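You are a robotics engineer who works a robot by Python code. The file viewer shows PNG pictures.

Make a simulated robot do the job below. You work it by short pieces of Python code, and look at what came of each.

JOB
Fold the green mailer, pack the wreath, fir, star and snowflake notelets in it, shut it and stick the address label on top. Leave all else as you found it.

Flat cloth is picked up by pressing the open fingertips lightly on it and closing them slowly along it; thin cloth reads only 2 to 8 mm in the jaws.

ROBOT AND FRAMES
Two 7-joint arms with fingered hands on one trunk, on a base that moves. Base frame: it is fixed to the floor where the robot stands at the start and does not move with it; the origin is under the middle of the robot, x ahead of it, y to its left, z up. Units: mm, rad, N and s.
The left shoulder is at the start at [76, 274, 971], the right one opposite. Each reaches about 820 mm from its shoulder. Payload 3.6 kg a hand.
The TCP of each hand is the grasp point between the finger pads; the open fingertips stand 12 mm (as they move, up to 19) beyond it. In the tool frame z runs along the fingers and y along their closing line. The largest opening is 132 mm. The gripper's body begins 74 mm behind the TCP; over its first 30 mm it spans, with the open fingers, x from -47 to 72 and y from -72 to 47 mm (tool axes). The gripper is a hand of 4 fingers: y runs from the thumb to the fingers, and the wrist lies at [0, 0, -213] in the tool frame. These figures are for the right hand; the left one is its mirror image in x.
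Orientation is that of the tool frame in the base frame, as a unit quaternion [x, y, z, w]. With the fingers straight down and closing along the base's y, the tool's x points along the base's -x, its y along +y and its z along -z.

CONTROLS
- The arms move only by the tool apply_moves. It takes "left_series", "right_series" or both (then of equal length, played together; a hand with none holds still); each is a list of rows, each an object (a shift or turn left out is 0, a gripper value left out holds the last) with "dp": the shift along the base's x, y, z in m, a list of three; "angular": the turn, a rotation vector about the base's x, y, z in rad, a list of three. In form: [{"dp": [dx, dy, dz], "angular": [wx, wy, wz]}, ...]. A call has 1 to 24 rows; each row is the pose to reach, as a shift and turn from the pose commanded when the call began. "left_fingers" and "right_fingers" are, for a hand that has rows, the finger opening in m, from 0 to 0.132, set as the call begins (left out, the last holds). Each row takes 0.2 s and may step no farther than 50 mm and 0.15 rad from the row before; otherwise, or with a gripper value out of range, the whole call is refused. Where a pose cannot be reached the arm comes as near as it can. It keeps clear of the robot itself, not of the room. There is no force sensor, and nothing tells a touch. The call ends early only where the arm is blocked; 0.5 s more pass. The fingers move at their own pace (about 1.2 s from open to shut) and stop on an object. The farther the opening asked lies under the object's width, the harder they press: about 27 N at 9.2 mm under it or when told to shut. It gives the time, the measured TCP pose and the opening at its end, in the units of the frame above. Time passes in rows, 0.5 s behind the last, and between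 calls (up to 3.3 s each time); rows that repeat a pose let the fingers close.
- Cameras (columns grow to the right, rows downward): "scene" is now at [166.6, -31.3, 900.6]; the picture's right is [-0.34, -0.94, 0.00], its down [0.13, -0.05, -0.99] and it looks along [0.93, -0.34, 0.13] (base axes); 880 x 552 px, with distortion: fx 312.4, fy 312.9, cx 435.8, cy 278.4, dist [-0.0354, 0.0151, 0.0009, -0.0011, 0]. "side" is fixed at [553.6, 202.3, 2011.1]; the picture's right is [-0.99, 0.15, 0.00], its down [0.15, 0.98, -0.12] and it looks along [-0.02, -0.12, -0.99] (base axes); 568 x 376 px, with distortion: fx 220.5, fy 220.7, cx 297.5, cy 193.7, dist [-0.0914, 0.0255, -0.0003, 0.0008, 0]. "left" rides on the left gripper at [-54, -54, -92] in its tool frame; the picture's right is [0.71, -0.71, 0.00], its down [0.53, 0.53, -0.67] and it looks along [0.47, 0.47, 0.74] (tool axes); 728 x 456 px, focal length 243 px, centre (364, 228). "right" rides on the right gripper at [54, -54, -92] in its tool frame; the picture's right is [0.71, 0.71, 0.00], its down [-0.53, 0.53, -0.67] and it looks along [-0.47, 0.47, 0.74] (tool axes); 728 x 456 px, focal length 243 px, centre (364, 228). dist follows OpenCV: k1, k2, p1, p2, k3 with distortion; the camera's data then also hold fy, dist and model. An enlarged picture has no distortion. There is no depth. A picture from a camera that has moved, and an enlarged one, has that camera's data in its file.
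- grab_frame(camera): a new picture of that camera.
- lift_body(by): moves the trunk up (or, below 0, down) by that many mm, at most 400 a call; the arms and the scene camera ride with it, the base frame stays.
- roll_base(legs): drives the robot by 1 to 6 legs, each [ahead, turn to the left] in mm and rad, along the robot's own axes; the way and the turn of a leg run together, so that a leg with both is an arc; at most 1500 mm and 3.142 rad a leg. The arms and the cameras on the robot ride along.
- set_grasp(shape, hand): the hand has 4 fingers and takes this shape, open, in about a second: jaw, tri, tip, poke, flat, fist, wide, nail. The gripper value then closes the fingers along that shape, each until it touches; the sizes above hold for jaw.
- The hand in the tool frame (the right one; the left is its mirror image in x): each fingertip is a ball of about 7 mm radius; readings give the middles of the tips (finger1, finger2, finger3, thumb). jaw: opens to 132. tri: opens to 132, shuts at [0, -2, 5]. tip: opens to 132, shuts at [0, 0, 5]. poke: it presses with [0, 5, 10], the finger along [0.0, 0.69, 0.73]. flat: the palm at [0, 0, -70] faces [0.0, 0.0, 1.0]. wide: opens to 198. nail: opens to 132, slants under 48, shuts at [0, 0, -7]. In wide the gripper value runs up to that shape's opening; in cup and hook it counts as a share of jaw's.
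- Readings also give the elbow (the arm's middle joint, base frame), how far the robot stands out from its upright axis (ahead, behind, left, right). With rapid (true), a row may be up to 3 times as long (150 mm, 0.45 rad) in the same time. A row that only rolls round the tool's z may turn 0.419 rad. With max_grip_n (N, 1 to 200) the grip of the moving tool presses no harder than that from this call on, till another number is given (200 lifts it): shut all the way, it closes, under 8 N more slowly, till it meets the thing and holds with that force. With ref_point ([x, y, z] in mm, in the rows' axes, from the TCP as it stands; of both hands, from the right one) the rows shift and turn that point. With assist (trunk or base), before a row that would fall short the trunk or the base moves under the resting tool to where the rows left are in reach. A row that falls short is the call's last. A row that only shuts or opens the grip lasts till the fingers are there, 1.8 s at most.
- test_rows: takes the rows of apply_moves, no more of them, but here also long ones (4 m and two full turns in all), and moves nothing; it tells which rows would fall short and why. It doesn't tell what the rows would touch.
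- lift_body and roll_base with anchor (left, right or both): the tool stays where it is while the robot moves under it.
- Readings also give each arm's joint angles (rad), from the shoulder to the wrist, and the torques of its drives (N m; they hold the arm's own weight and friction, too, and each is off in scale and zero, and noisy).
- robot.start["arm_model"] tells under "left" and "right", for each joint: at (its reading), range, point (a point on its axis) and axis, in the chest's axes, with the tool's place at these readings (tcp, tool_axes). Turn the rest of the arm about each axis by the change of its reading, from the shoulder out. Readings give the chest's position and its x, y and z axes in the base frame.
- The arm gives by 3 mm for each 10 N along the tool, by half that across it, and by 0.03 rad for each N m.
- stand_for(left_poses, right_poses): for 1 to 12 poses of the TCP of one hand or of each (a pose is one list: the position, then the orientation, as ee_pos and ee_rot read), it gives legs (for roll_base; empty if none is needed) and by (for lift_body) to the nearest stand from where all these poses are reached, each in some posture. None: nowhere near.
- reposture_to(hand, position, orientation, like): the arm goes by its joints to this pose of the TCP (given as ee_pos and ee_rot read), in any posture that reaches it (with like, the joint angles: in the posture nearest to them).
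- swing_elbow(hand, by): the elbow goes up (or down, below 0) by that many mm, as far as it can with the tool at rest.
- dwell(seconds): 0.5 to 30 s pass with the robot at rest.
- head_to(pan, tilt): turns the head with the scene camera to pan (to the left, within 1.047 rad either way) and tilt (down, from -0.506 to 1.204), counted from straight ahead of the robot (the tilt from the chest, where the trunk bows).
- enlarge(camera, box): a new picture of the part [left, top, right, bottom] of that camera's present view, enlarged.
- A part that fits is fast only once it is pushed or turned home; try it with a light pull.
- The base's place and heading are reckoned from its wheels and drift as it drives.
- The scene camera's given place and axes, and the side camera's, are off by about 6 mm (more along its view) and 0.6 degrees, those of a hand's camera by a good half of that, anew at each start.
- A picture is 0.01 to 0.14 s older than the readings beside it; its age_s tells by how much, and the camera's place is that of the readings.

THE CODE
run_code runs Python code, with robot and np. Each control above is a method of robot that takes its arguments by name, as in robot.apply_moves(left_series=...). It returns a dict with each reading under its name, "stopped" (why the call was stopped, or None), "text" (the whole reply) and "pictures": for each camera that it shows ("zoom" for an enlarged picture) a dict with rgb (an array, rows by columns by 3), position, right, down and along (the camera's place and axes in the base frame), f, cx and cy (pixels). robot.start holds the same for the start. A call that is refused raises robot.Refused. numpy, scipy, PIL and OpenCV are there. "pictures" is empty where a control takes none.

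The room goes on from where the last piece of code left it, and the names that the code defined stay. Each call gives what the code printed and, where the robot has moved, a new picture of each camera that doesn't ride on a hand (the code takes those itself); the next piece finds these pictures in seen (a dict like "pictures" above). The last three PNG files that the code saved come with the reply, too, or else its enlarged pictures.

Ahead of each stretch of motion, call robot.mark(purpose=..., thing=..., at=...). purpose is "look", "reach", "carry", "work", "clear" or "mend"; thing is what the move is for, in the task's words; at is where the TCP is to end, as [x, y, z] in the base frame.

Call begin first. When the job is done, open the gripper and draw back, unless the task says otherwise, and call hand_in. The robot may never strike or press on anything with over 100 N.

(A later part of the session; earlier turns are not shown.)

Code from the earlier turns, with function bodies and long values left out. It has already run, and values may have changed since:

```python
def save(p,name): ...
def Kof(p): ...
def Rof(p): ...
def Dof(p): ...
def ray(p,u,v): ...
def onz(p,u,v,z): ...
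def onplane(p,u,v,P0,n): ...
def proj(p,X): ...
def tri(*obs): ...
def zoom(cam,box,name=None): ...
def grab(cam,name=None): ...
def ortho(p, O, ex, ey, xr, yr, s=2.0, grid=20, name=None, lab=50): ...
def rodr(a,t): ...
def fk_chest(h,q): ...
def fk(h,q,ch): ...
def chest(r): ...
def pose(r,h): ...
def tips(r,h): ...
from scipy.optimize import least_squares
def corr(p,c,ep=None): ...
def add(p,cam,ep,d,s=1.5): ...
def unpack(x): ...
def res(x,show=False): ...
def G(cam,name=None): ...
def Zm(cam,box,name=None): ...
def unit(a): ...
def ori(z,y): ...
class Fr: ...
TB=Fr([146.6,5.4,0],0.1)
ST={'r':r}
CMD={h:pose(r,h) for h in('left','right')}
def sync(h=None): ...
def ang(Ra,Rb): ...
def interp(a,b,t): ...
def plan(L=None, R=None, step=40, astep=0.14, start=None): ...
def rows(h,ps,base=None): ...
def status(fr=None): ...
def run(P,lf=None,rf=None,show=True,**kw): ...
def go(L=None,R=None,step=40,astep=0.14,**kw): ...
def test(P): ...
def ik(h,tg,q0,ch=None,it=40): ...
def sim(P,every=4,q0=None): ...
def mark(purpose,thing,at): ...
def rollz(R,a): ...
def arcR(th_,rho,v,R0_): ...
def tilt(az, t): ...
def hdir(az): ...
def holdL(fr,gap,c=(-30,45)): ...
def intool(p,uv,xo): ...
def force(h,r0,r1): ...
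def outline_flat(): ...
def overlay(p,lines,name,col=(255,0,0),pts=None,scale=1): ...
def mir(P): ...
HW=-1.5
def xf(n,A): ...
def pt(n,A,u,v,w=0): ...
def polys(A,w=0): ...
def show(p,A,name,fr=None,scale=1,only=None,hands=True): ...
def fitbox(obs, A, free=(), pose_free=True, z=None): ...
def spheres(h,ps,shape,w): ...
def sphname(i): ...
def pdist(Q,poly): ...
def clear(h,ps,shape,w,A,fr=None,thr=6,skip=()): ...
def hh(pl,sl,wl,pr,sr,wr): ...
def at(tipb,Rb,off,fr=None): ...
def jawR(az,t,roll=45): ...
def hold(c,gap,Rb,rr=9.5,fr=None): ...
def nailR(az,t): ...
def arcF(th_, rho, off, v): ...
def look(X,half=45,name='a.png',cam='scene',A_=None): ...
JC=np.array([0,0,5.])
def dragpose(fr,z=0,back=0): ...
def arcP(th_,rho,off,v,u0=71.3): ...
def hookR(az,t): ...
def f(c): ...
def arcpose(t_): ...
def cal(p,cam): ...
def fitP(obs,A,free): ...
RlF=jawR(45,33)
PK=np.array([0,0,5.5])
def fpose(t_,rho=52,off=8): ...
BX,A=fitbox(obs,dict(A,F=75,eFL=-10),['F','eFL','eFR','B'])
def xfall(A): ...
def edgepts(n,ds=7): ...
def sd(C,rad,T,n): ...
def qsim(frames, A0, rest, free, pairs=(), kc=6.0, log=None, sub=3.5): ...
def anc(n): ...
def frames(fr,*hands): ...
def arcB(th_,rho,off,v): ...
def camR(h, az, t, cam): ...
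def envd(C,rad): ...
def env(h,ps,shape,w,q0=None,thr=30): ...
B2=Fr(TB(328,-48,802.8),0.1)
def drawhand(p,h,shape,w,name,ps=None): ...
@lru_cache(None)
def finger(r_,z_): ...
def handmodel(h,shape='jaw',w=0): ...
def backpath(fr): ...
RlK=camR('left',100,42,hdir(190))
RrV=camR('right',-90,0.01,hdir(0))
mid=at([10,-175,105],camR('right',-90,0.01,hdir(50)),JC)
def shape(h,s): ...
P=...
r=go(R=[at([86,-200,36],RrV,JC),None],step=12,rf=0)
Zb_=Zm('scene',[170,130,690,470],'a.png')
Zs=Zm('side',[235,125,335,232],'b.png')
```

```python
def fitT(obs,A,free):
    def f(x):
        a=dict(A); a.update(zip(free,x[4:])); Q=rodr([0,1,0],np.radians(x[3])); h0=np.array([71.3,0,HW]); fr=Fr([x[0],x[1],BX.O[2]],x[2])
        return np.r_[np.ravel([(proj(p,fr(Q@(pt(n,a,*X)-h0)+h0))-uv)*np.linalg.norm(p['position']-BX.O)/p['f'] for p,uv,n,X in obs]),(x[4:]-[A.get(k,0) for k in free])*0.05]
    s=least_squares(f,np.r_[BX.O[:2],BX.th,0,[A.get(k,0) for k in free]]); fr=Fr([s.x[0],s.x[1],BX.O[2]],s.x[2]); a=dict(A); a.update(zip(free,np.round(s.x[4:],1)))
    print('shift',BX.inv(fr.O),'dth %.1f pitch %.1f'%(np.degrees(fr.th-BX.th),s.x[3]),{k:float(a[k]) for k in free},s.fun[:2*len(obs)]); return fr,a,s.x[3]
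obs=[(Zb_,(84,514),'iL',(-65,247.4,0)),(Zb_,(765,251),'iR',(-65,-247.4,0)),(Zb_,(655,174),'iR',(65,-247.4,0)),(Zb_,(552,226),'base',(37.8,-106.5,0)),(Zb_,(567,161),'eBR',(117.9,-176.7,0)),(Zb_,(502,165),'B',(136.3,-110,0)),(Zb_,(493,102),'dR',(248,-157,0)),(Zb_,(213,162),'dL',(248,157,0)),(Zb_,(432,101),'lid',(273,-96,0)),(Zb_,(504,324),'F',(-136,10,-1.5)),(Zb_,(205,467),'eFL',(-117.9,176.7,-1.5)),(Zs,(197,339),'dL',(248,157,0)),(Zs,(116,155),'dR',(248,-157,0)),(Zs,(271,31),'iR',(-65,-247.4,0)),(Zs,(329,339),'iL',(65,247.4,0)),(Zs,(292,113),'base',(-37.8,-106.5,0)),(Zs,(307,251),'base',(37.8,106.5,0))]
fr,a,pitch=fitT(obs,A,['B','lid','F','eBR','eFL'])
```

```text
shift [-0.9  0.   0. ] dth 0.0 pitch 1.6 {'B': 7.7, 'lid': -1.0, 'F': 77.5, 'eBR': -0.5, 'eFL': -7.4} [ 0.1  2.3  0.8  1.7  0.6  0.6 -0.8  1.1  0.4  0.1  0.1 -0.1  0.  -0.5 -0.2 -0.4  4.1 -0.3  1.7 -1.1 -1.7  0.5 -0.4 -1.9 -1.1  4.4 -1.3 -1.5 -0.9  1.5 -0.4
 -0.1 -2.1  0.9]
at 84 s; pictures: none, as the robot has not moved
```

```python
BX=fr; A=a
J7=np.array([0,0,7.])
mark('carry','green mailer',at([82,-193,4],RrV,J7,B2)[0])
r=go(R=[at([88,-198,14],RrV,J7),at([86,-196,4.2],RrV,J7)],step=[14,6]); print(r['right_fingertips'],BX.inv(tips(r,'right')))
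look(tips(r,'right')[3],50,'a.png');
Pl=plan(L=[hold((-38,45),5,RlK,6.5),hold((-38,45),6,RlK,6.5,B2)],R=[at([82,-192,4.5],RrV,J7),at([82,-192,4.5],RrV,J7,B2)],step=[6,12])
env('left',Pl['left'],'jaw',0); env('right',Pl['right'],'jaw',0); test(Pl)
```

```text
L tcp [-33.7  48.   18.6] err [-1.1 -0.3 -0.2] aerr 0.004 w 0.0 q [0.96, 0.5, -1.5, 1.82, -2.57, 0.69, -1.76] elb [ 298.7  365.6 1061.7]
   tau [9.16, 3.14, 4.08, 0.1, -0.25, -0.41, 0.23]
R tcp [  86.6 -195.9   11.6] err [0.6 0.1 0.4] aerr 0.003 w 0.0 q [1.12, 0.72, -1.37, 1.18, -1.73, 1.22, -0.28] elb [ 314.5 -411.  1132.3]
   tau [17.11, 5.78, 5.41, 0.41, -0.08, 0.09, -0.04]
t 85.5 chest [151.8, 4.9, 1211.4] stopped None
[[4.4, -0.4, 6.7], [-0.2, 7.2, 5.3], [-3.8, 0.0, 6.0], [0.2, -6.4, 6.9]] [[  90.  -198.7    4.9]
 [  81.3 -200.9    6.3]
 [  83.9 -193.2    5.6]
 [  91.2 -191.5    4.7]]
left ik err 0.1 joint margins [2.01, 0.9, 0.95, 0.44, 0.24, 1.31, 1.15] {'table': '7@0 f311'}
right ik err 0.2 joint margins [1.85, 1.12, 1.15, 0.71, 0.93, 0.78, 2.64] {'table': '2@0 f111'}
every row is in reach
left fingertips at the last pose, as now bent (base frame): [[431.0, 26.0, 823.0], [438.0, 30.0, 823.0], [438.0, 34.0, 817.0], [431.0, 32.0, 818.0]]
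right fingertips at the last pose, as now bent (base frame): [[582.0, -195.0, 808.0], [575.0, -198.0, 809.0], [575.0, -190.0, 808.0], [582.0, -188.0, 807.0]]
at 86 s; pictures: scene, side, a.png
```

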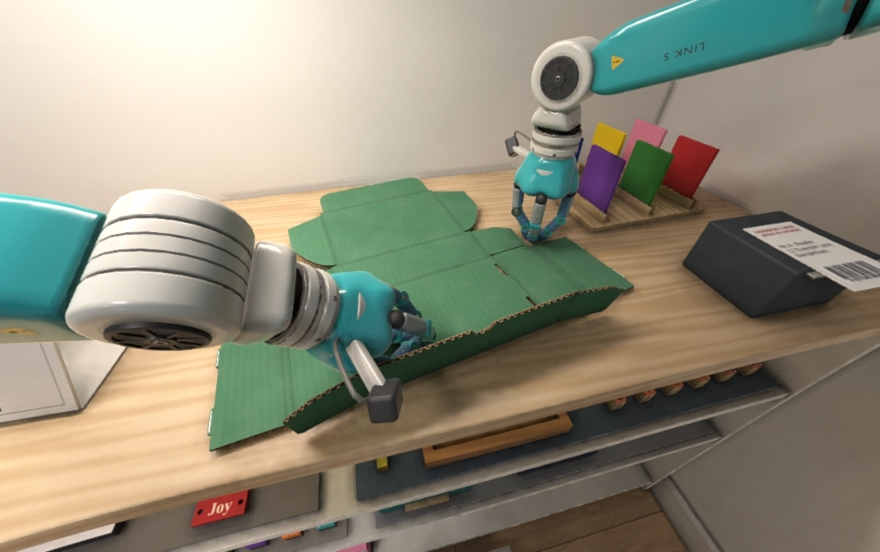

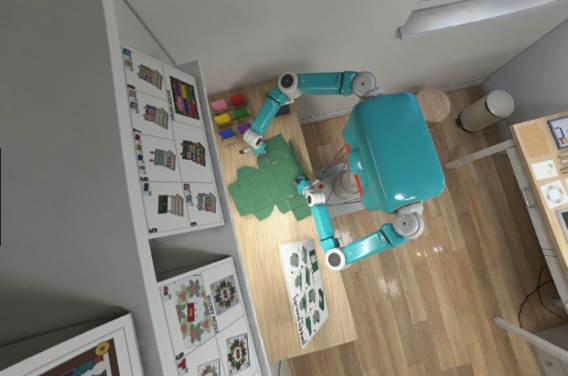

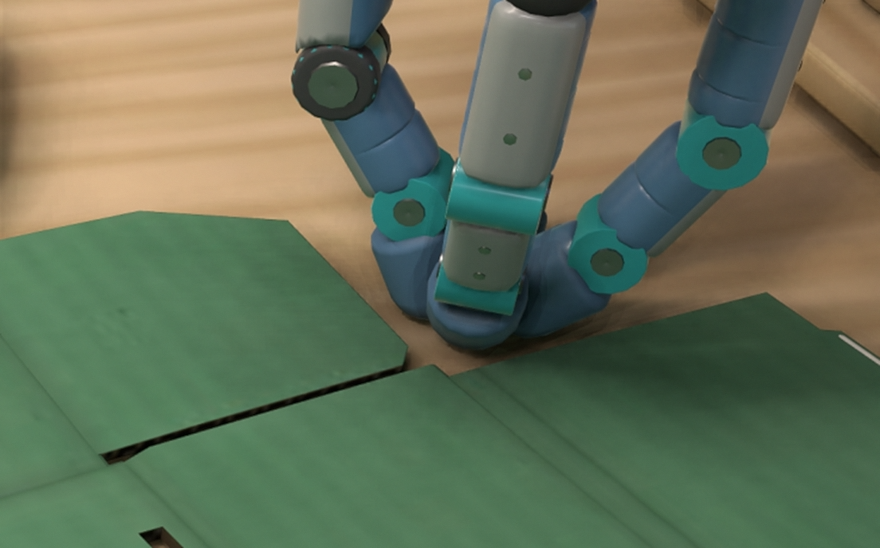

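```python
Pl=plan(L=[hold((-38,45),5,RlK,6.5),hold((-38,45),6,RlK,6.5,B2)],R=[at([79,-189,2.8],RrV,J7),at([79,-189,2.8],RrV,J7,B2)],step=[6,12])
r=run(Pl)
S=G('scene'); show(S,A,'a.png',fr=B2,scale=1.4); Zs=Zm('side',[245,125,345,235]); show(Zs,A,'b.png',fr=B2,scale=2)
```

```text
L tcp [-108.1  108.7   21.2] err [-2.3  0.   1.4] aerr 0.003 w 0.0 q [0.92, 0.67, -1.61, 2.08, -2.62, 0.65, -1.85] elb [ 278.3  416.2 1069.2]
   tau [7.5, 4.18, 3.41, 0.52, -0.19, -0.41, 0.24]
R tcp [ -37.9 -147.2   11.1] err [-0.6 -0.1  1.3] aerr 0.005 w 0.0 q [1.02, 0.93, -1.42, 1.83, -1.94, 1.22, 0.38] elb [ 274.6 -473.3 1135.2]
   tau [13.53, 5.05, 4.61, 0.61, 0.37, 0.01, -0.11]
t 91.4 chest [151.6, 4.9, 1211.8] stopped None
at 91 s; pictures: scene, side, a.png, b.png
```

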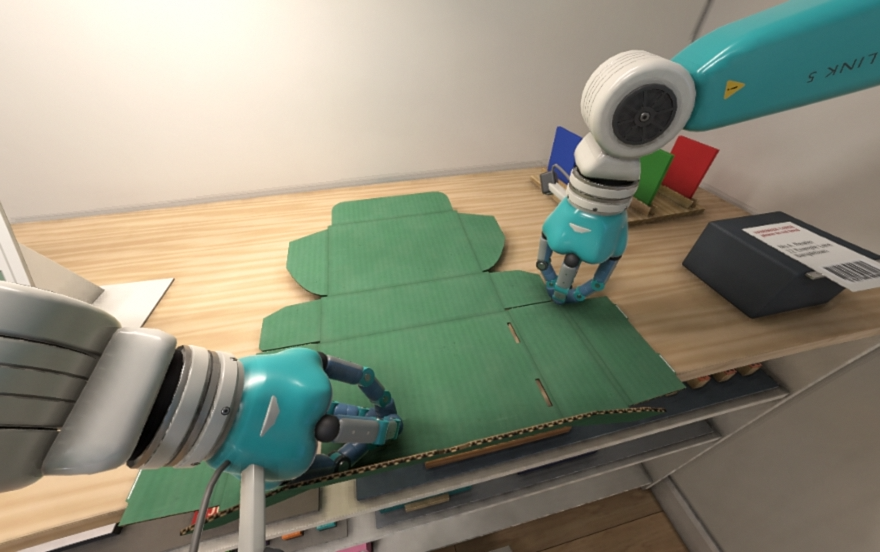

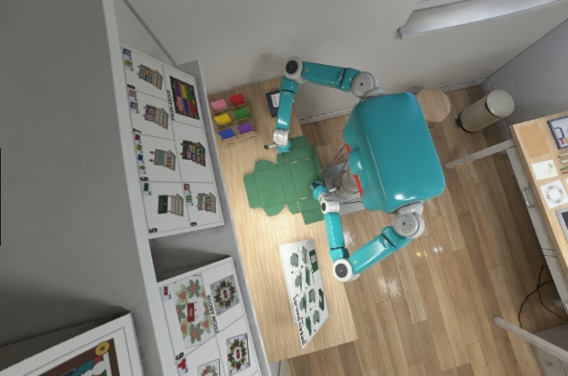

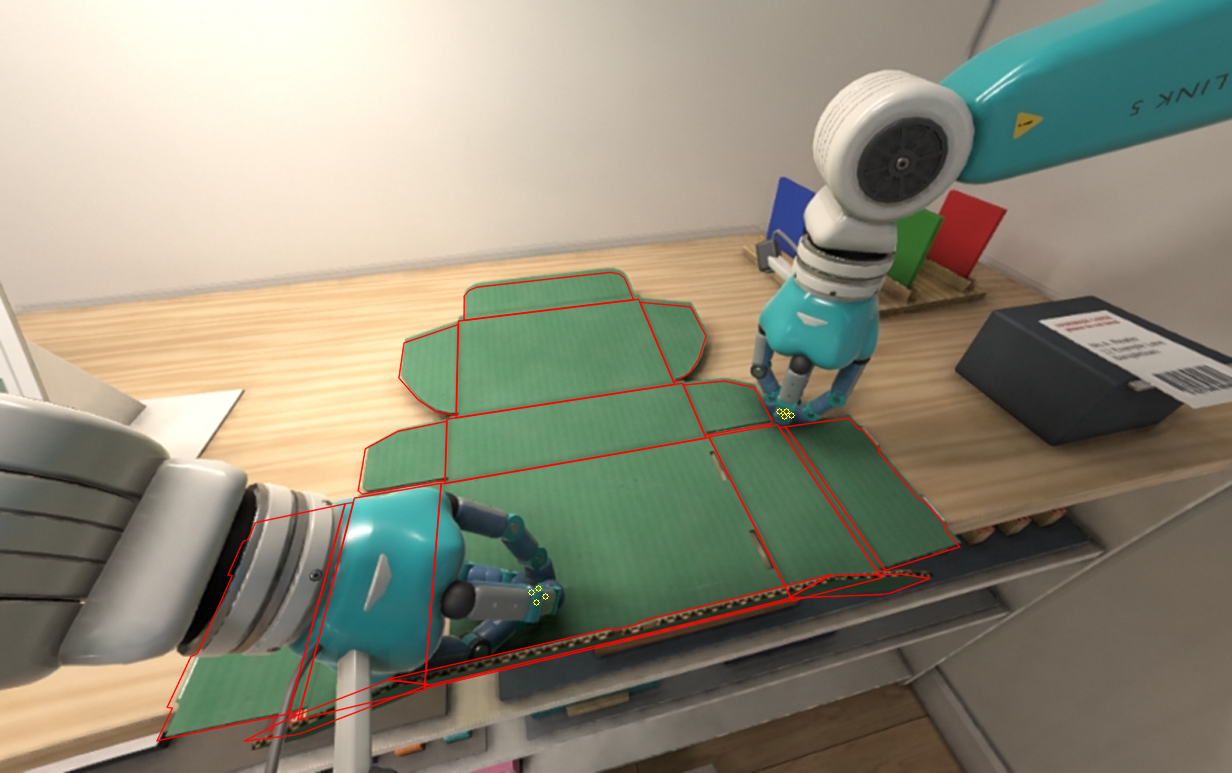

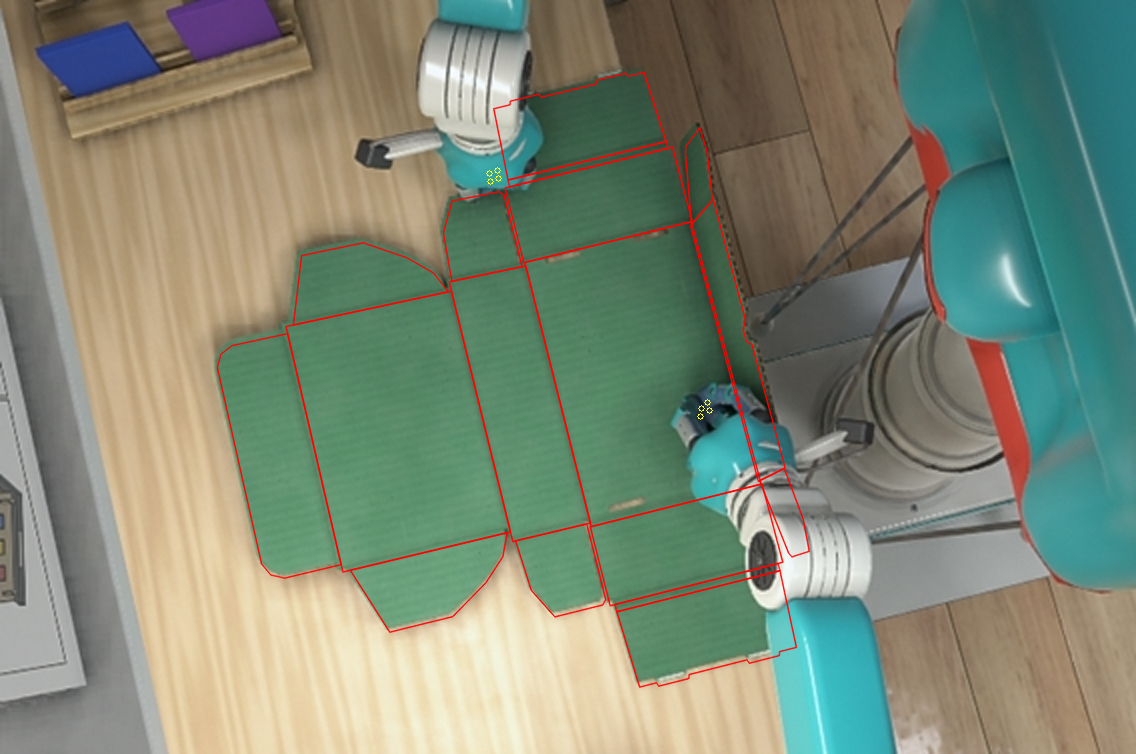

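```python
S=Zm('scene',[240,170,720,470]); 
BX=Fr(B2.O+B2.R@[0.5,-1.5,0],B2.th); A['B']=8.5; A['lid']=0
J6=np.array([0,0,6.])
R0=camR('right',-114,52,hdir(-24))
Lk=hold((-24,28),-14,RlK,6.5)
P=plan(L=[hold((-26,30),5,RlK,6.5),Lk,None],R=[at([92,-198,28],RrV,J6),at([218,-186,26],R0,J6),at([226,-175,9.5],R0,J6)],step=[14,25,8])
env('right',P['right'],'jaw',0,thr=50); print([clear('right',p_,'jaw',0,A,thr=3) for p_ in P['right']])
mark('reach','green mailer back wall',P['right'][-1][0])
r=run(P); print(r['right_fingertips'],BX.inv(tips(r,'right')))
Hc=look(tips(r,'right').mean(0),130,'a.png','right'); look(tips(r,'right').mean(0),50,'b.png');
```

```text
right ik err 0.2 joint margins [1.81, 1.2, 1.15, 0.7, 0.95, 0.76, 2.5] {'notelets': '18@13 wrist', 'rack': '32@13 b', 'table': '1@13 f110'}
[[], [], [], [], [], [], [], [], [], [], [], [], [], ['table:f110 1']]
L tcp [-25.9  29.6  13.7] err [-1.3 -1.7 13.9] aerr 0.016 w 0.0 q [0.94, 0.61, -1.61, 1.99, -2.59, 0.61, -1.87] elb [ 283.8  395.7 1069.3]
   tau [2.0, 3.79, -4.49, -6.15, 0.65, 2.25, 0.26]
R tcp [ 222.8 -181.2   13.9] err [-1.3 -1.9  0.7] aerr 0.008 w 0.0 q [0.67, 0.8, -0.89, 1.18, -1.14, 0.73, -0.5] elb [ 226.5 -467.1 1049.7]
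   tau [14.28, 7.56, 6.28, 1.52, 0.56, 0.01, -0.12]
t 95.4 chest [150.6, 5.2, 1212.6] stopped None
[[4.4, -0.4, 6.7], [0.3, 5.2, 5.3], [-3.8, 0.0, 6.0], [0.9, -6.6, 7.1]] [[ 227.4 -179.4    7.6]
 [ 220.4 -178.2    7.5]
 [ 222.9 -174.3   12.3]
 [ 230.9 -175.9   12.7]]
at 96 s; pictures: scene, side, a.png, b.png
```

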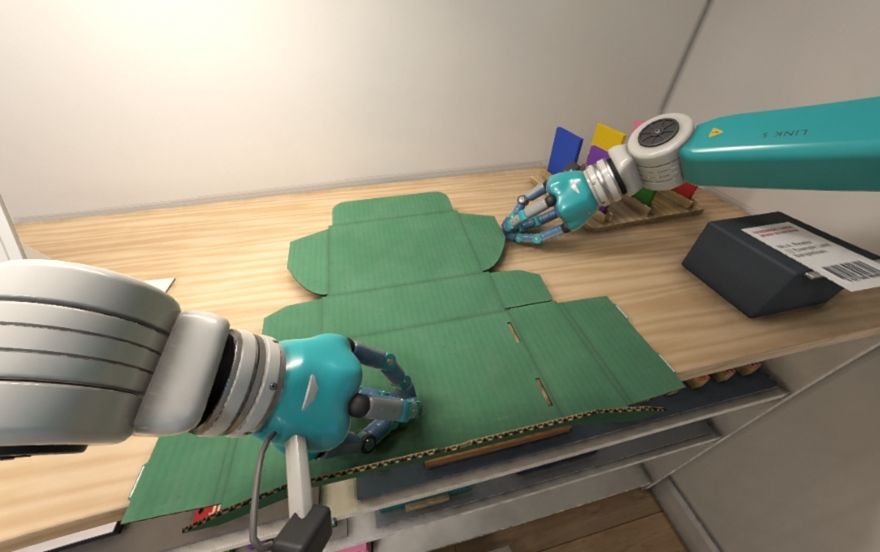

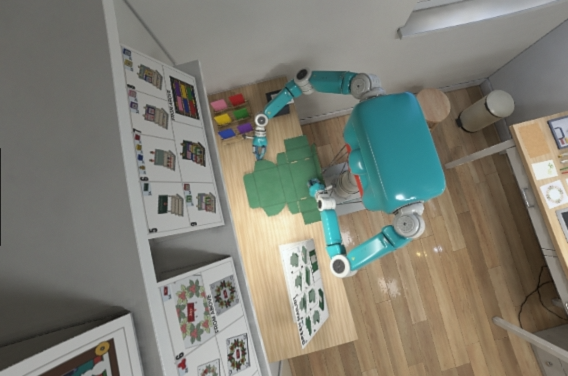

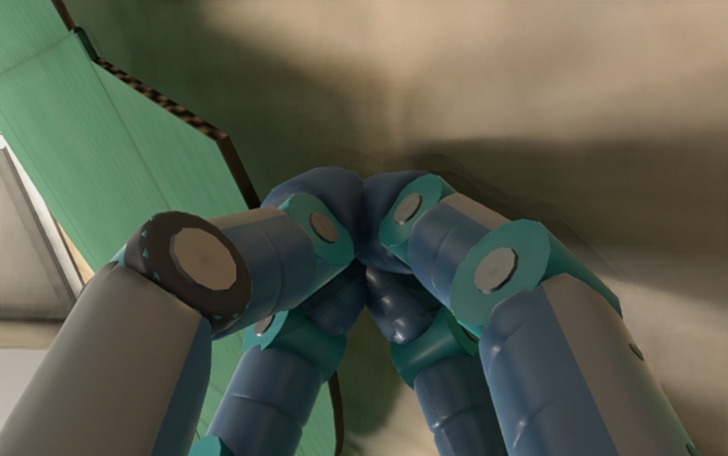

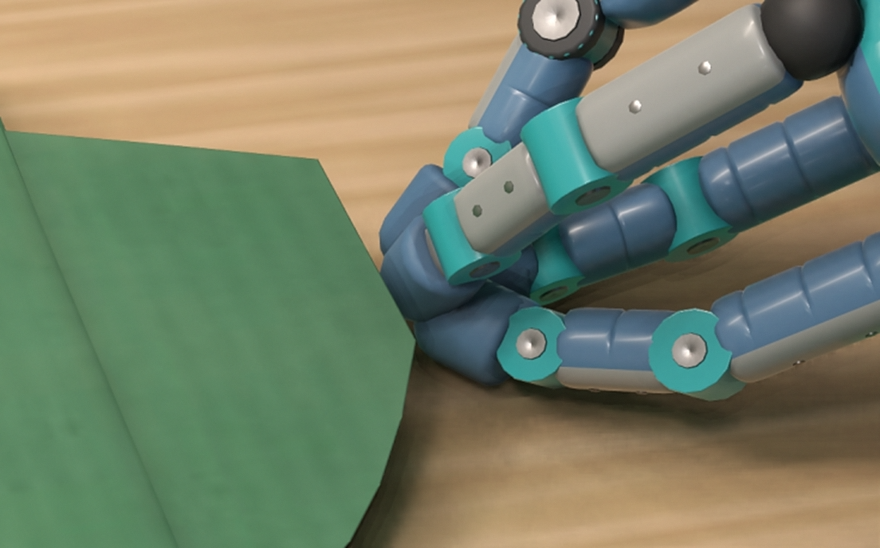

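```python
R1=camR('right',-112,60,hdir(-22))
mark('work','green mailer back wall',at([222,-146,42],R1,J6)[0])
r=go(R=[at([227,-162,8.5],R0,J6),at([227,-157,17],camR('right',-113,56,hdir(-23)),J6),at([222,-146,42],R1,J6)],step=[7,5,8]); print(BX.inv(tips(r,'right')))
Hc=look(tips(r,'right').mean(0),200,'a.png','right'); Zb_=Zm('scene',[250,100,650,400],'b.png');
```

```text
L tcp [-23.8  30.5  13.1] err [ 0.8 -0.8 13.3] aerr 0.017 w 0.0 q [0.94, 0.61, -1.61, 1.99, -2.6, 0.61, -1.87] elb [ 286.6  396.6 1064.6]
   tau [1.4, 4.38, -4.99, -5.7, 0.74, 2.25, 0.26]
R tcp [ 222.8 -157.8   45.4] err [ 2.7 -7.   0.4] aerr 0.007 w 0.0 q [0.62, 0.78, -0.8, 1.23, -1.05, 0.75, -0.58] elb [ 219.  -467.7 1041.7]
   tau [14.64, 1.62, 2.19, 4.83, 1.18, 0.89, -0.14]
t 98.5 chest [151.9, 5.4, 1212.8] stopped None
[[ 227.6 -155.    39.6]
 [ 220.6 -154.    39.4]
 [ 223.3 -151.2   45. ]
 [ 230.8 -152.2   45.4]]
at 99 s; pictures: scene, side, a.png, b.png
```

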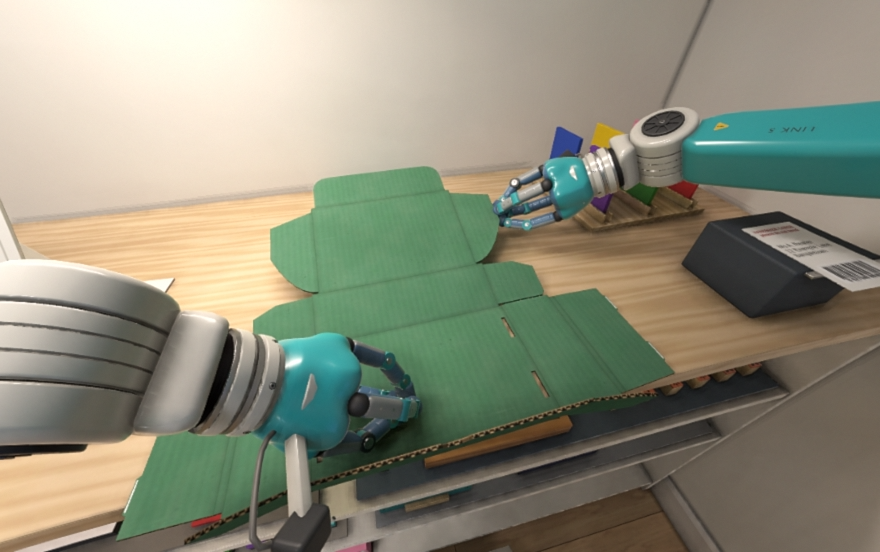

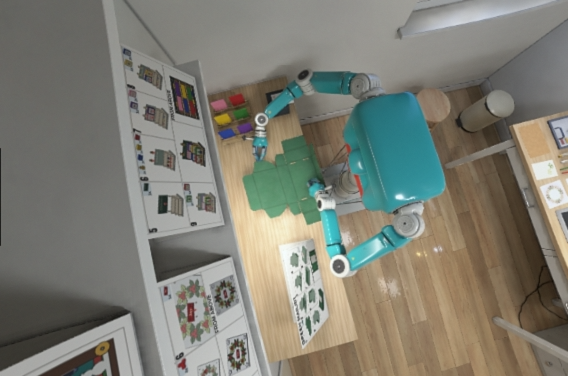

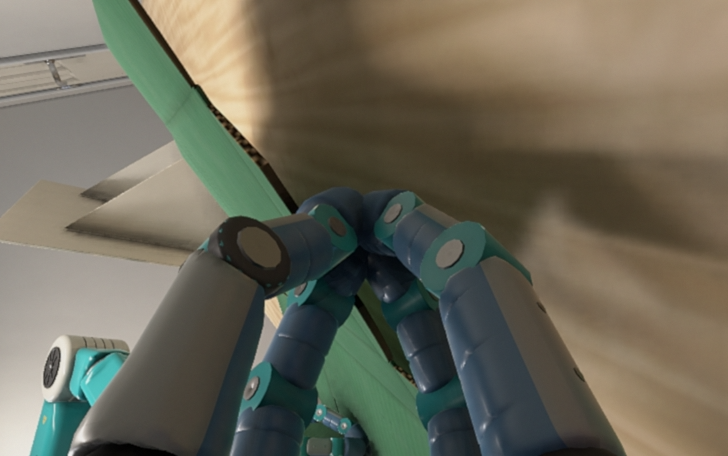

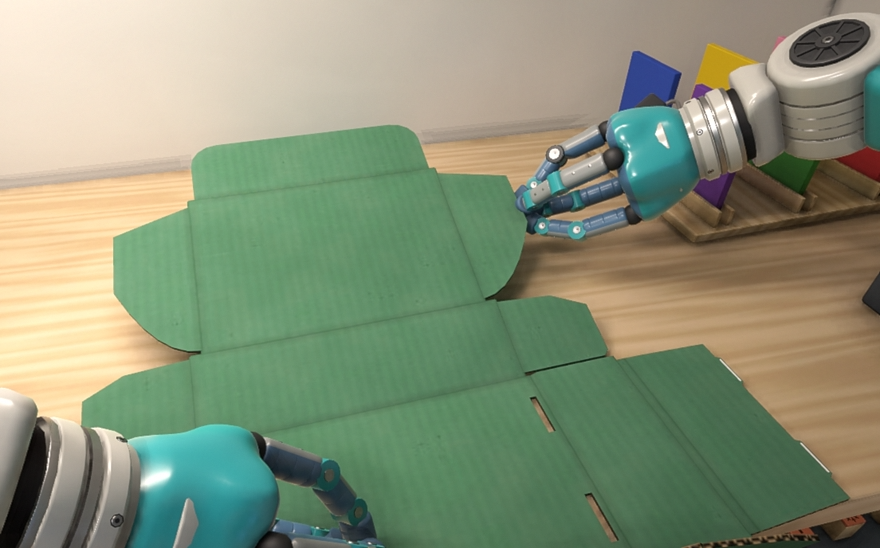

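```python
Zs=Zm('side',[245,125,345,235],'a.png')
obs=[(Zb_,(542,414),'base',(37.8,-106.5,0)),(Zb_,(600,518),'base',(-37.8,-106.5,0)),(Zb_,(703,345),'iR',(65,-247.4,0)),(Zb_,(849,497),'iR',(-65,-247.4,0)),(Zb_,(587,305),'eBR',(117.9,-176.7,0)),(Zb_,(497,301),'B',(136.3,-110,0)),(Zb_,(189,357),'B',(136.3,110,0)),(Zb_,(506,176),'dR',(248,-157,0)),(Zb_,(113,237),'dL',(248,157,0)),(Zb_,(437,169),'lid',(273,-102,0)),(Zb_,(187,201),'lid',(273,102,0)),(Zb_,(82,399),'eBL',(117.9,176.7,0))]
BX,A=fitbox(obs,dict(A,B=18),['B','lid','dR','dL']); print(TB.inv(BX.O),np.degrees(BX.th-0.1))
print(BX.inv(tips(r,'right')),pt('dR',A,230,-157,-1.5),clear('right',pose(r,'right'),'jaw',0,A)); Hc=G('right'); show(Hc,A,'b.png',scale=1.6,only=['lid','dR','B','eBR','tuck'])
```

```text
res [-0.2 -0.   0.3 -0.5 -0.1  0.2  0.1  0.8 -0.5 -0.  -0.7 -0.8  0.3 -0.6  0.5  0.1  0.3 -0.2 -0.5 -0.4  0.5  0.2 -0.1  1.4] shift [ 4.8 -0.4  0. ] dth 3.00 deg {'B': 18.9, 'lid': 0.7, 'dR': 6.6, 'dL': 0.0}
[333.3 -49.9 802.8] 2.9970500536696734
[[ 214.4 -166.1   39.6]
 [ 207.5 -164.7   39.4]
 [ 210.4 -162.1   45. ]
 [ 217.7 -163.5   45.4]] [ 218.9 -156.6   56.9] ['dR:f310 -4']
at 102 s; pictures: a.png, b.png
```

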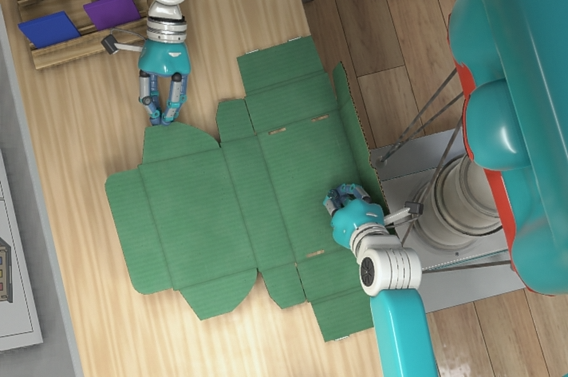

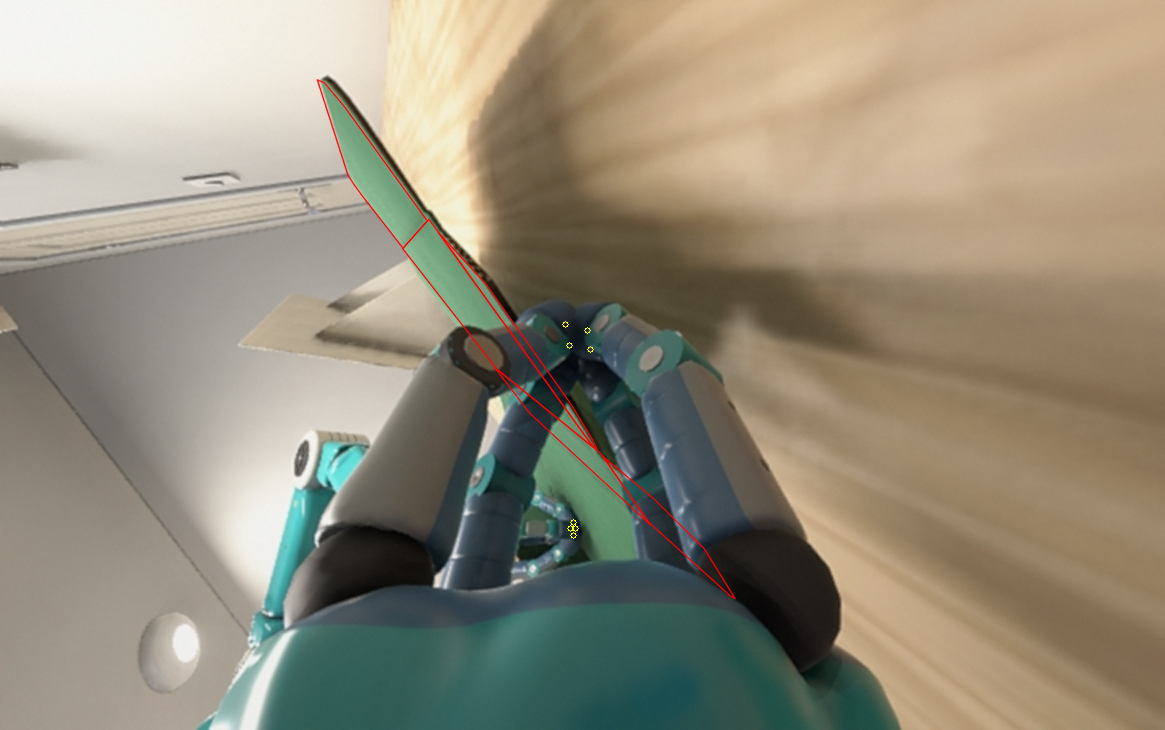

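```python
print(BX.inv(CMD['right'][0]+CMD['right'][1]@J6))
def bp(th_,rho,off,v,az,t): return at(arcB(th_,rho,off,v),camR('right',az,t,hdir(az+90)),J6)
Wb=[bp(30,148,8,-159,-106,65),bp(42,146,6,-155,-94,70),bp(54,140,4,-147,-86,72)]
P=plan(R=Wb,step=14); env('right',P['right'],'jaw',0,thr=50)
r=run(P); print(BX.inv(tips(r,'right')))
Hc=G('right','a.png'); Zb_=Zm('scene',[250,60,680,400],'b.png'); Zs=Zm('side',[245,125,345,235],'c.png')
```

```text
[ 209.3 -156.8   42. ]
right ik err 0.0 joint margins [1.78, 1.1, 1.8, 0.95, 1.87, 0.63, 2.07] {'notelets': '9@4 wrist', 'table': '43@0 f19'}
L tcp [-26.7  32.2  13.1] err [ 0.9 -1.  13.3] aerr 0.019 w 0.0 q [0.94, 0.61, -1.61, 1.98, -2.6, 0.61, -1.87] elb [ 282.6  399.2 1066.9]
   tau [1.51, 4.08, -5.3, -5.82, 0.84, 2.37, 0.27]
R tcp [ 156.5 -154.7  110.7] err [-0.8 -2.  -0.6] aerr 0.004 w 0.0 q [0.72, 0.72, -0.71, 1.02, -0.84, 1.38, -0.93] elb [ 247.6 -448.  1050.4]
   tau [16.86, 5.07, 4.9, 2.22, 1.29, 0.32, -0.14]
t 105.9 chest [151.8, 5.9, 1212.8] stopped None
[[ 159.4 -149.   106. ]
 [ 152.7 -151.1  105.4]
 [ 153.2 -149.   111.7]
 [ 161.2 -146.3  112.4]]
at 107 s; pictures: scene, side, a.png, b.png, c.png
```

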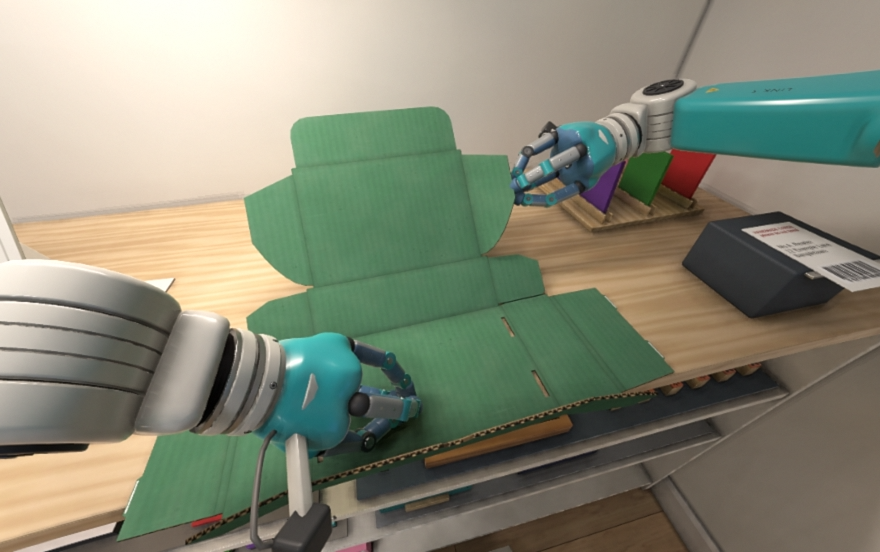

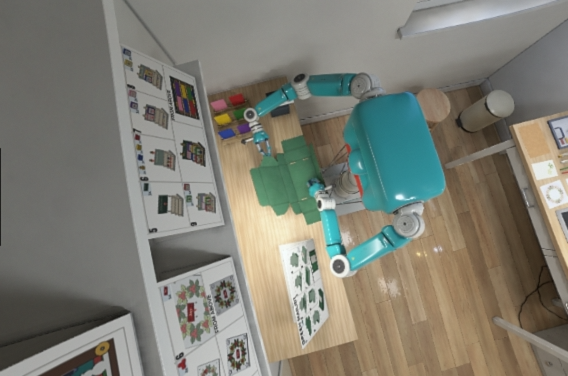

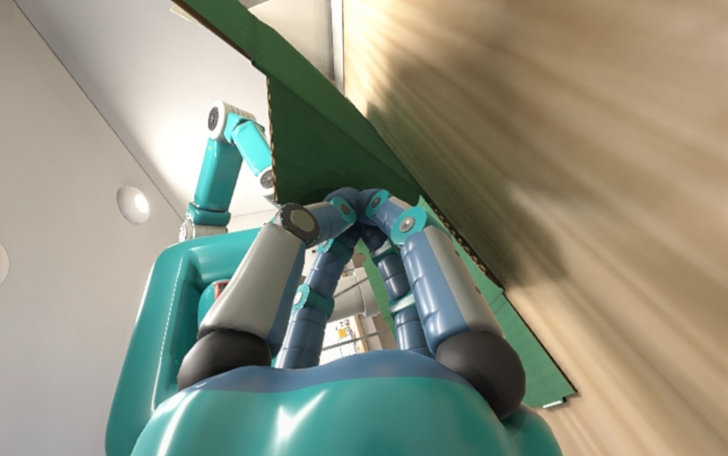

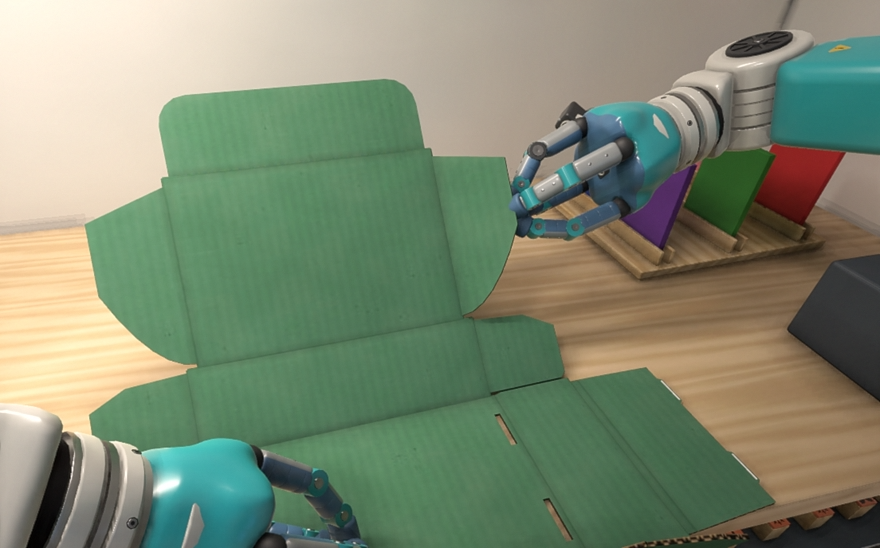

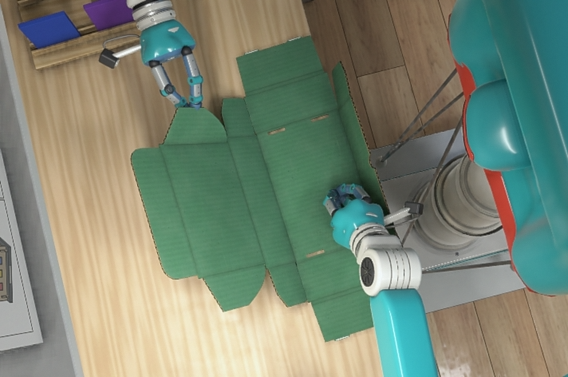

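```python
obs=[(Zb_,(506,429),'base',(37.8,-106.5,0)),(Zb_,(556,522),'base',(-37.8,-106.5,0)),(Zb_,(644,368),'iR',(65,-247.4,0)),(Zb_,(775,503),'iR',(-65,-247.4,0)),(Zb_,(553,324),'eBR',(117.9,-176.7,0)),(Zb_,(473,318),'B',(136.3,-110,0)),(Zb_,(187,370),'B',(136.3,110,0)),(Zb_,(505,157),'dR',(248,-157,0)),(Zb_,(85,224),'dL',(248,157,0)),(Zb_,(431,149),'lid',(273,-102,0)),(Zb_,(161,179),'lid',(273,102,0)),(Zb_,(90,413),'eBL',(117.9,176.7,0)),(Zs,(178,108),'dR',(248,-157,0)),(Zs,(223,311),'dL',(248,157,0))]
BX,A=fitbox(obs,dict(A,B=40),['B','lid','dR','dL']); print(clear('right',pose(r,'right'),'jaw',0,A))
Wb=[bp(60,118,10,-128,-84,68),bp(66,84,14,-106,-78,64),bp(76,56,13,-88,-66,58),bp(92,50,13,-78,-55,55),bp(108,50,13,-72,-48,52),bp(124,50,13,-68,-44,50),bp(140,51,13,-66,-42,50)]
P=plan(R=Wb,step=15); env('right',P['right'],'jaw',0,thr=50)
hist,rs=qsim(frames(BX,('left',[pose(r,'left')],'jaw',0),('right',[pose(r,'right')]+P['right'],'jaw',0)),A,{'B':20,'F':76,'lid':A['lid']/2,'dR':A['dR']/2},['B','lid','dR','eBR','dL'],log=1)
```

```text
res [-1.  -0.2  0.1 -2.   1.3  0.3 -0.6 -0.4  0.2  0.9  0.1 -0.6 -0.7 -0.7 -0.2  0.9  0.4  0.1  0.6  1.   0.9  0.6 -0.9  0.4  0.6 -0.8  0.6  0.8] shift [0.8 0.2 0. ] dth 0.09 deg {'B': 42.4, 'lid': 4.7, 'dR': 36.2, 'dL': 0.1}
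['dR:f310 -3']
right ik err 0.0 joint margins [1.86, 0.96, 1.5, 1.02, 1.66, 0.46, 1.95] {'notelets': '21@0 wrist', 'table': '33@13 f110'}
0 {'B': 38, 'lid': 12, 'dR': 41, 'eBR': 0, 'dL': 0} ['dR:Rf310 1.4']
1 {'B': 41, 'lid': 22, 'dR': 38, 'eBR': 0, 'dL': 0} ['dR:Rf38 1.0']
2 {'B': 44, 'lid': 25, 'dR': 40, 'eBR': 0, 'dL': 0} ['dR:Rf38 1.3']
3 {'B': 49, 'lid': 27, 'dR': 34, 'eBR': 0, 'dL': 0} ['dR:Rf38 1.5']
4 {'B': 53, 'lid': 30, 'dR': 36, 'eBR': 0, 'dL': 0} ['dR:Rf39 2.4']
5 {'B': 62, 'lid': 27, 'dR': 27, 'eBR': 0, 'dL': 0} ['dR:Rf39 1.4']
6 {'B': 70, 'lid': 24, 'dR': 22, 'eBR': 0, 'dL': 0} ['lid:Rf39 1.3', 'dR:Rf39 1.5']
7 {'B': 77, 'lid': 23, 'dR': 22, 'eBR': 0, 'dL': 0} ['lid:Rf38 1.4', 'dR:Rf38 1.4']
8 {'B': 84, 'lid': 17, 'dR': 22, 'eBR': 0, 'dL': 0} ['B:Rf39 1.0', 'lid:Rf38 1.6']
9 {'B': 90, 'lid': 16, 'dR': 22, 'eBR': 0, 'dL': 0} ['B:Rf39 1.9', 'lid:Rf39 1.9']
10 {'B': 96, 'lid': 16, 'dR': 22, 'eBR': 0, 'dL': 0} ['B:Rf39 2.2', 'lid:Rf39 2.0']
11 {'B': 102, 'lid': 16, 'dR': 22, 'eBR': 0, 'dL': 0} ['B:Rf39 2.1', 'lid:Rf39 2.1']
12 {'B': 108, 'lid': 11, 'dR': 22, 'eBR': 0, 'dL': -6} ['B:Rf310 3.5', 'lid:Rf39 1.0', 'dL:Lwrist 0.3']
13 {'B': 121, 'lid': -4, 'dR': 22, 'eBR': 0, 'dL': -18} ['B:Rf211 3.5', 'dL:Lwrist 0.1']
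14 {'B': 137, 'lid': -28, 'dR': 22, 'eBR': 0, 'dL': -16} ['B:Rf211 7.5', 'lid:Lb 1.5']
at 107 s; pictures: none, as the robot has not moved
```

```python
mark('work','green mailer back wall',Wb[-1][0])
r=go(R=Wb[:5],step=15); print(BX.inv(tips(r,'right')))
Hc=G('right','a.png'); Zs=Zm('side',[255,125,345,235],'c.png')
```

```text
L tcp [-27.5  31.9  13.1] err [ 0.9 -1.1 13.3] aerr 0.020 w 0.0 q [0.94, 0.61, -1.61, 1.98, -2.6, 0.61, -1.87] elb [ 282.6  399.2 1066.9]
   tau [1.54, 4.74, -5.37, -5.48, 0.93, 2.42, 0.3]
R tcp [ 72.1 -76.4  52.8] err [ 0.8 -0.9 -1. ] aerr 0.004 w 0.0 q [0.91, 0.56, -1.03, 1.1, -1.15, 1.55, -1.05] elb [ 292.3 -387.  1066.9]
   tau [16.81, 4.31, 5.71, 1.51, 0.74, 0.1, -0.08]
t 110.0 chest [150.6, 4.1, 1212.2] stopped None
[[ 72.3 -71.5  46.4]
 [ 68.4 -77.4  46.5]
 [ 66.1 -74.   51.7]
 [ 70.7 -66.9  51.6]]
at 110 s; pictures: scene, side, a.png, c.png
```

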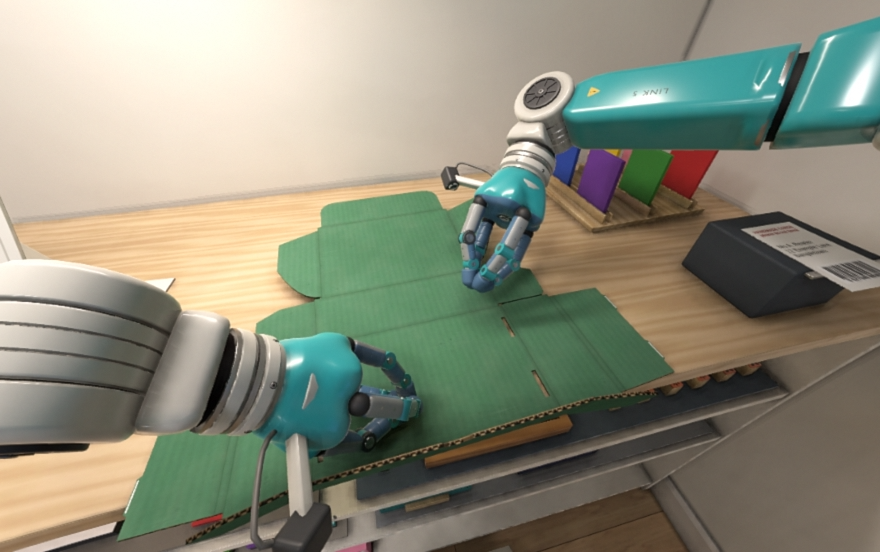

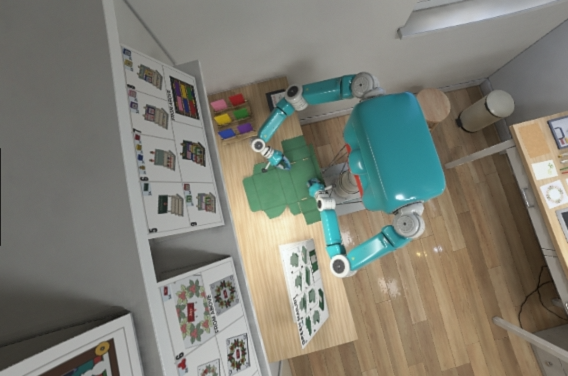

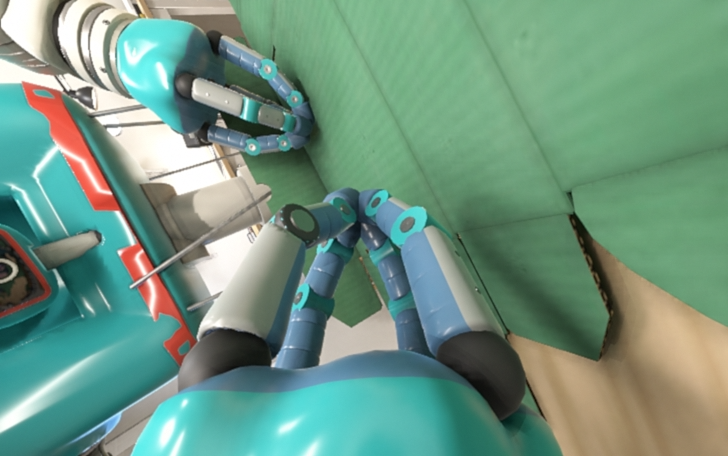

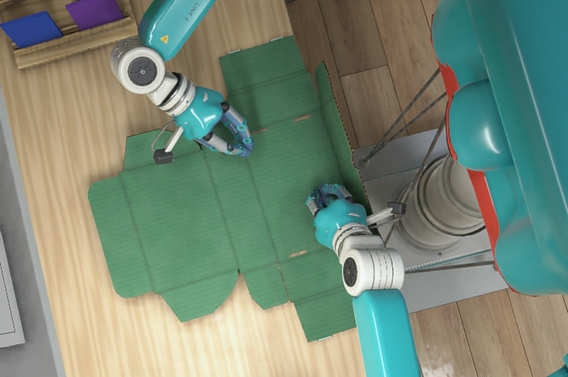

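```python
Zb_=Zm('scene',[250,150,680,420],'b.png'); Hc=G('right','a.png')
```

```text
at 113 s; pictures: b.png, a.png
```

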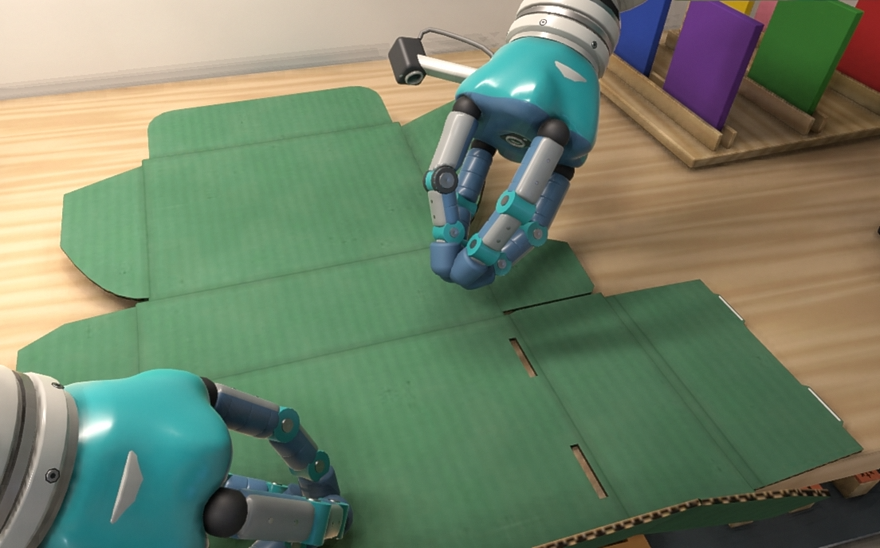

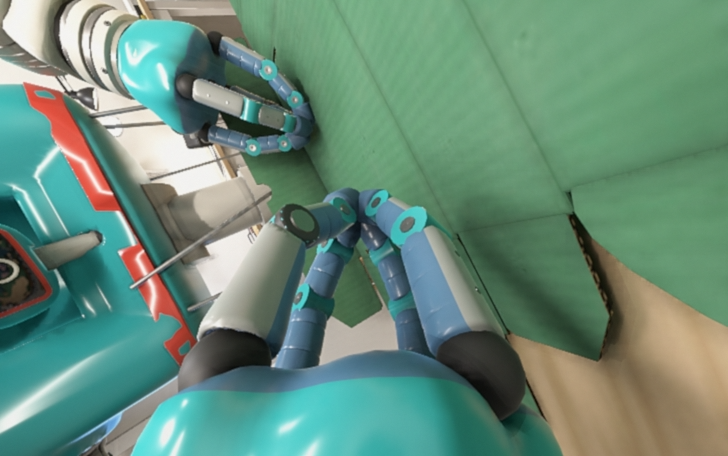

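```python
obs=[(Zb_,(524,357),'base',(37.8,-106.5,0)),(Zb_,(590,471),'base',(-37.8,-106.5,0)),(Zb_,(700,280),'iR',(65,-247.4,0)),(Zb_,(862,450),'iR',(-65,-247.4,0)),(Zb_,(567,242),'eBR',(117.9,-176.7,0)),(Zb_,(136,305),'B',(136.3,110,0)),(Zb_,(64,195),'dL',(248,157,0)),(Zb_,(399,122),'lid',(273,-102,0)),(Zb_,(142,160),'lid',(273,102,0)),(Zb_,(17,352),'eBL',(117.9,176.7,0)),(Zs,(125,135),'dR',(248,-157,0)),(Zs,(182,322),'dL',(248,157,0)),(Hc,(601,359),'eBR',(117.9,-176.7,0)),(Hc,(669,283),'dR',(165,-137,0))]
BX,A=fitbox(obs,dict(A,B=10,dR=20,lid=0),['B','lid','dR'])
show(Hc,A,'a.png',scale=1.5); show(Zs,A,'b.png',scale=2); print(pt('lid',A,230,-102,-3),pt('dR',A,230,-157,-3))
```

```text
res [-0.7  0.5 -0.7  0.6  0.4  0.7  0.9  0.2 -0.3  2.4  0.8  1.5 -0.9 -1.2  0.6 -1.3 -0.6 -1.4  1.3  1.2  8.6  9.1 -0.7  0.1 -1.1 -2.5  1.8  3.5] shift [-1.3 -0.4  0. ] dth 0.17 deg {'B': 5.2, 'lid': 6.1, 'dR': 52.8}
[ 228.2 -102.    21.3] [ 219.5 -136.4   64.8]
at 113 s; pictures: a.png, b.png
```

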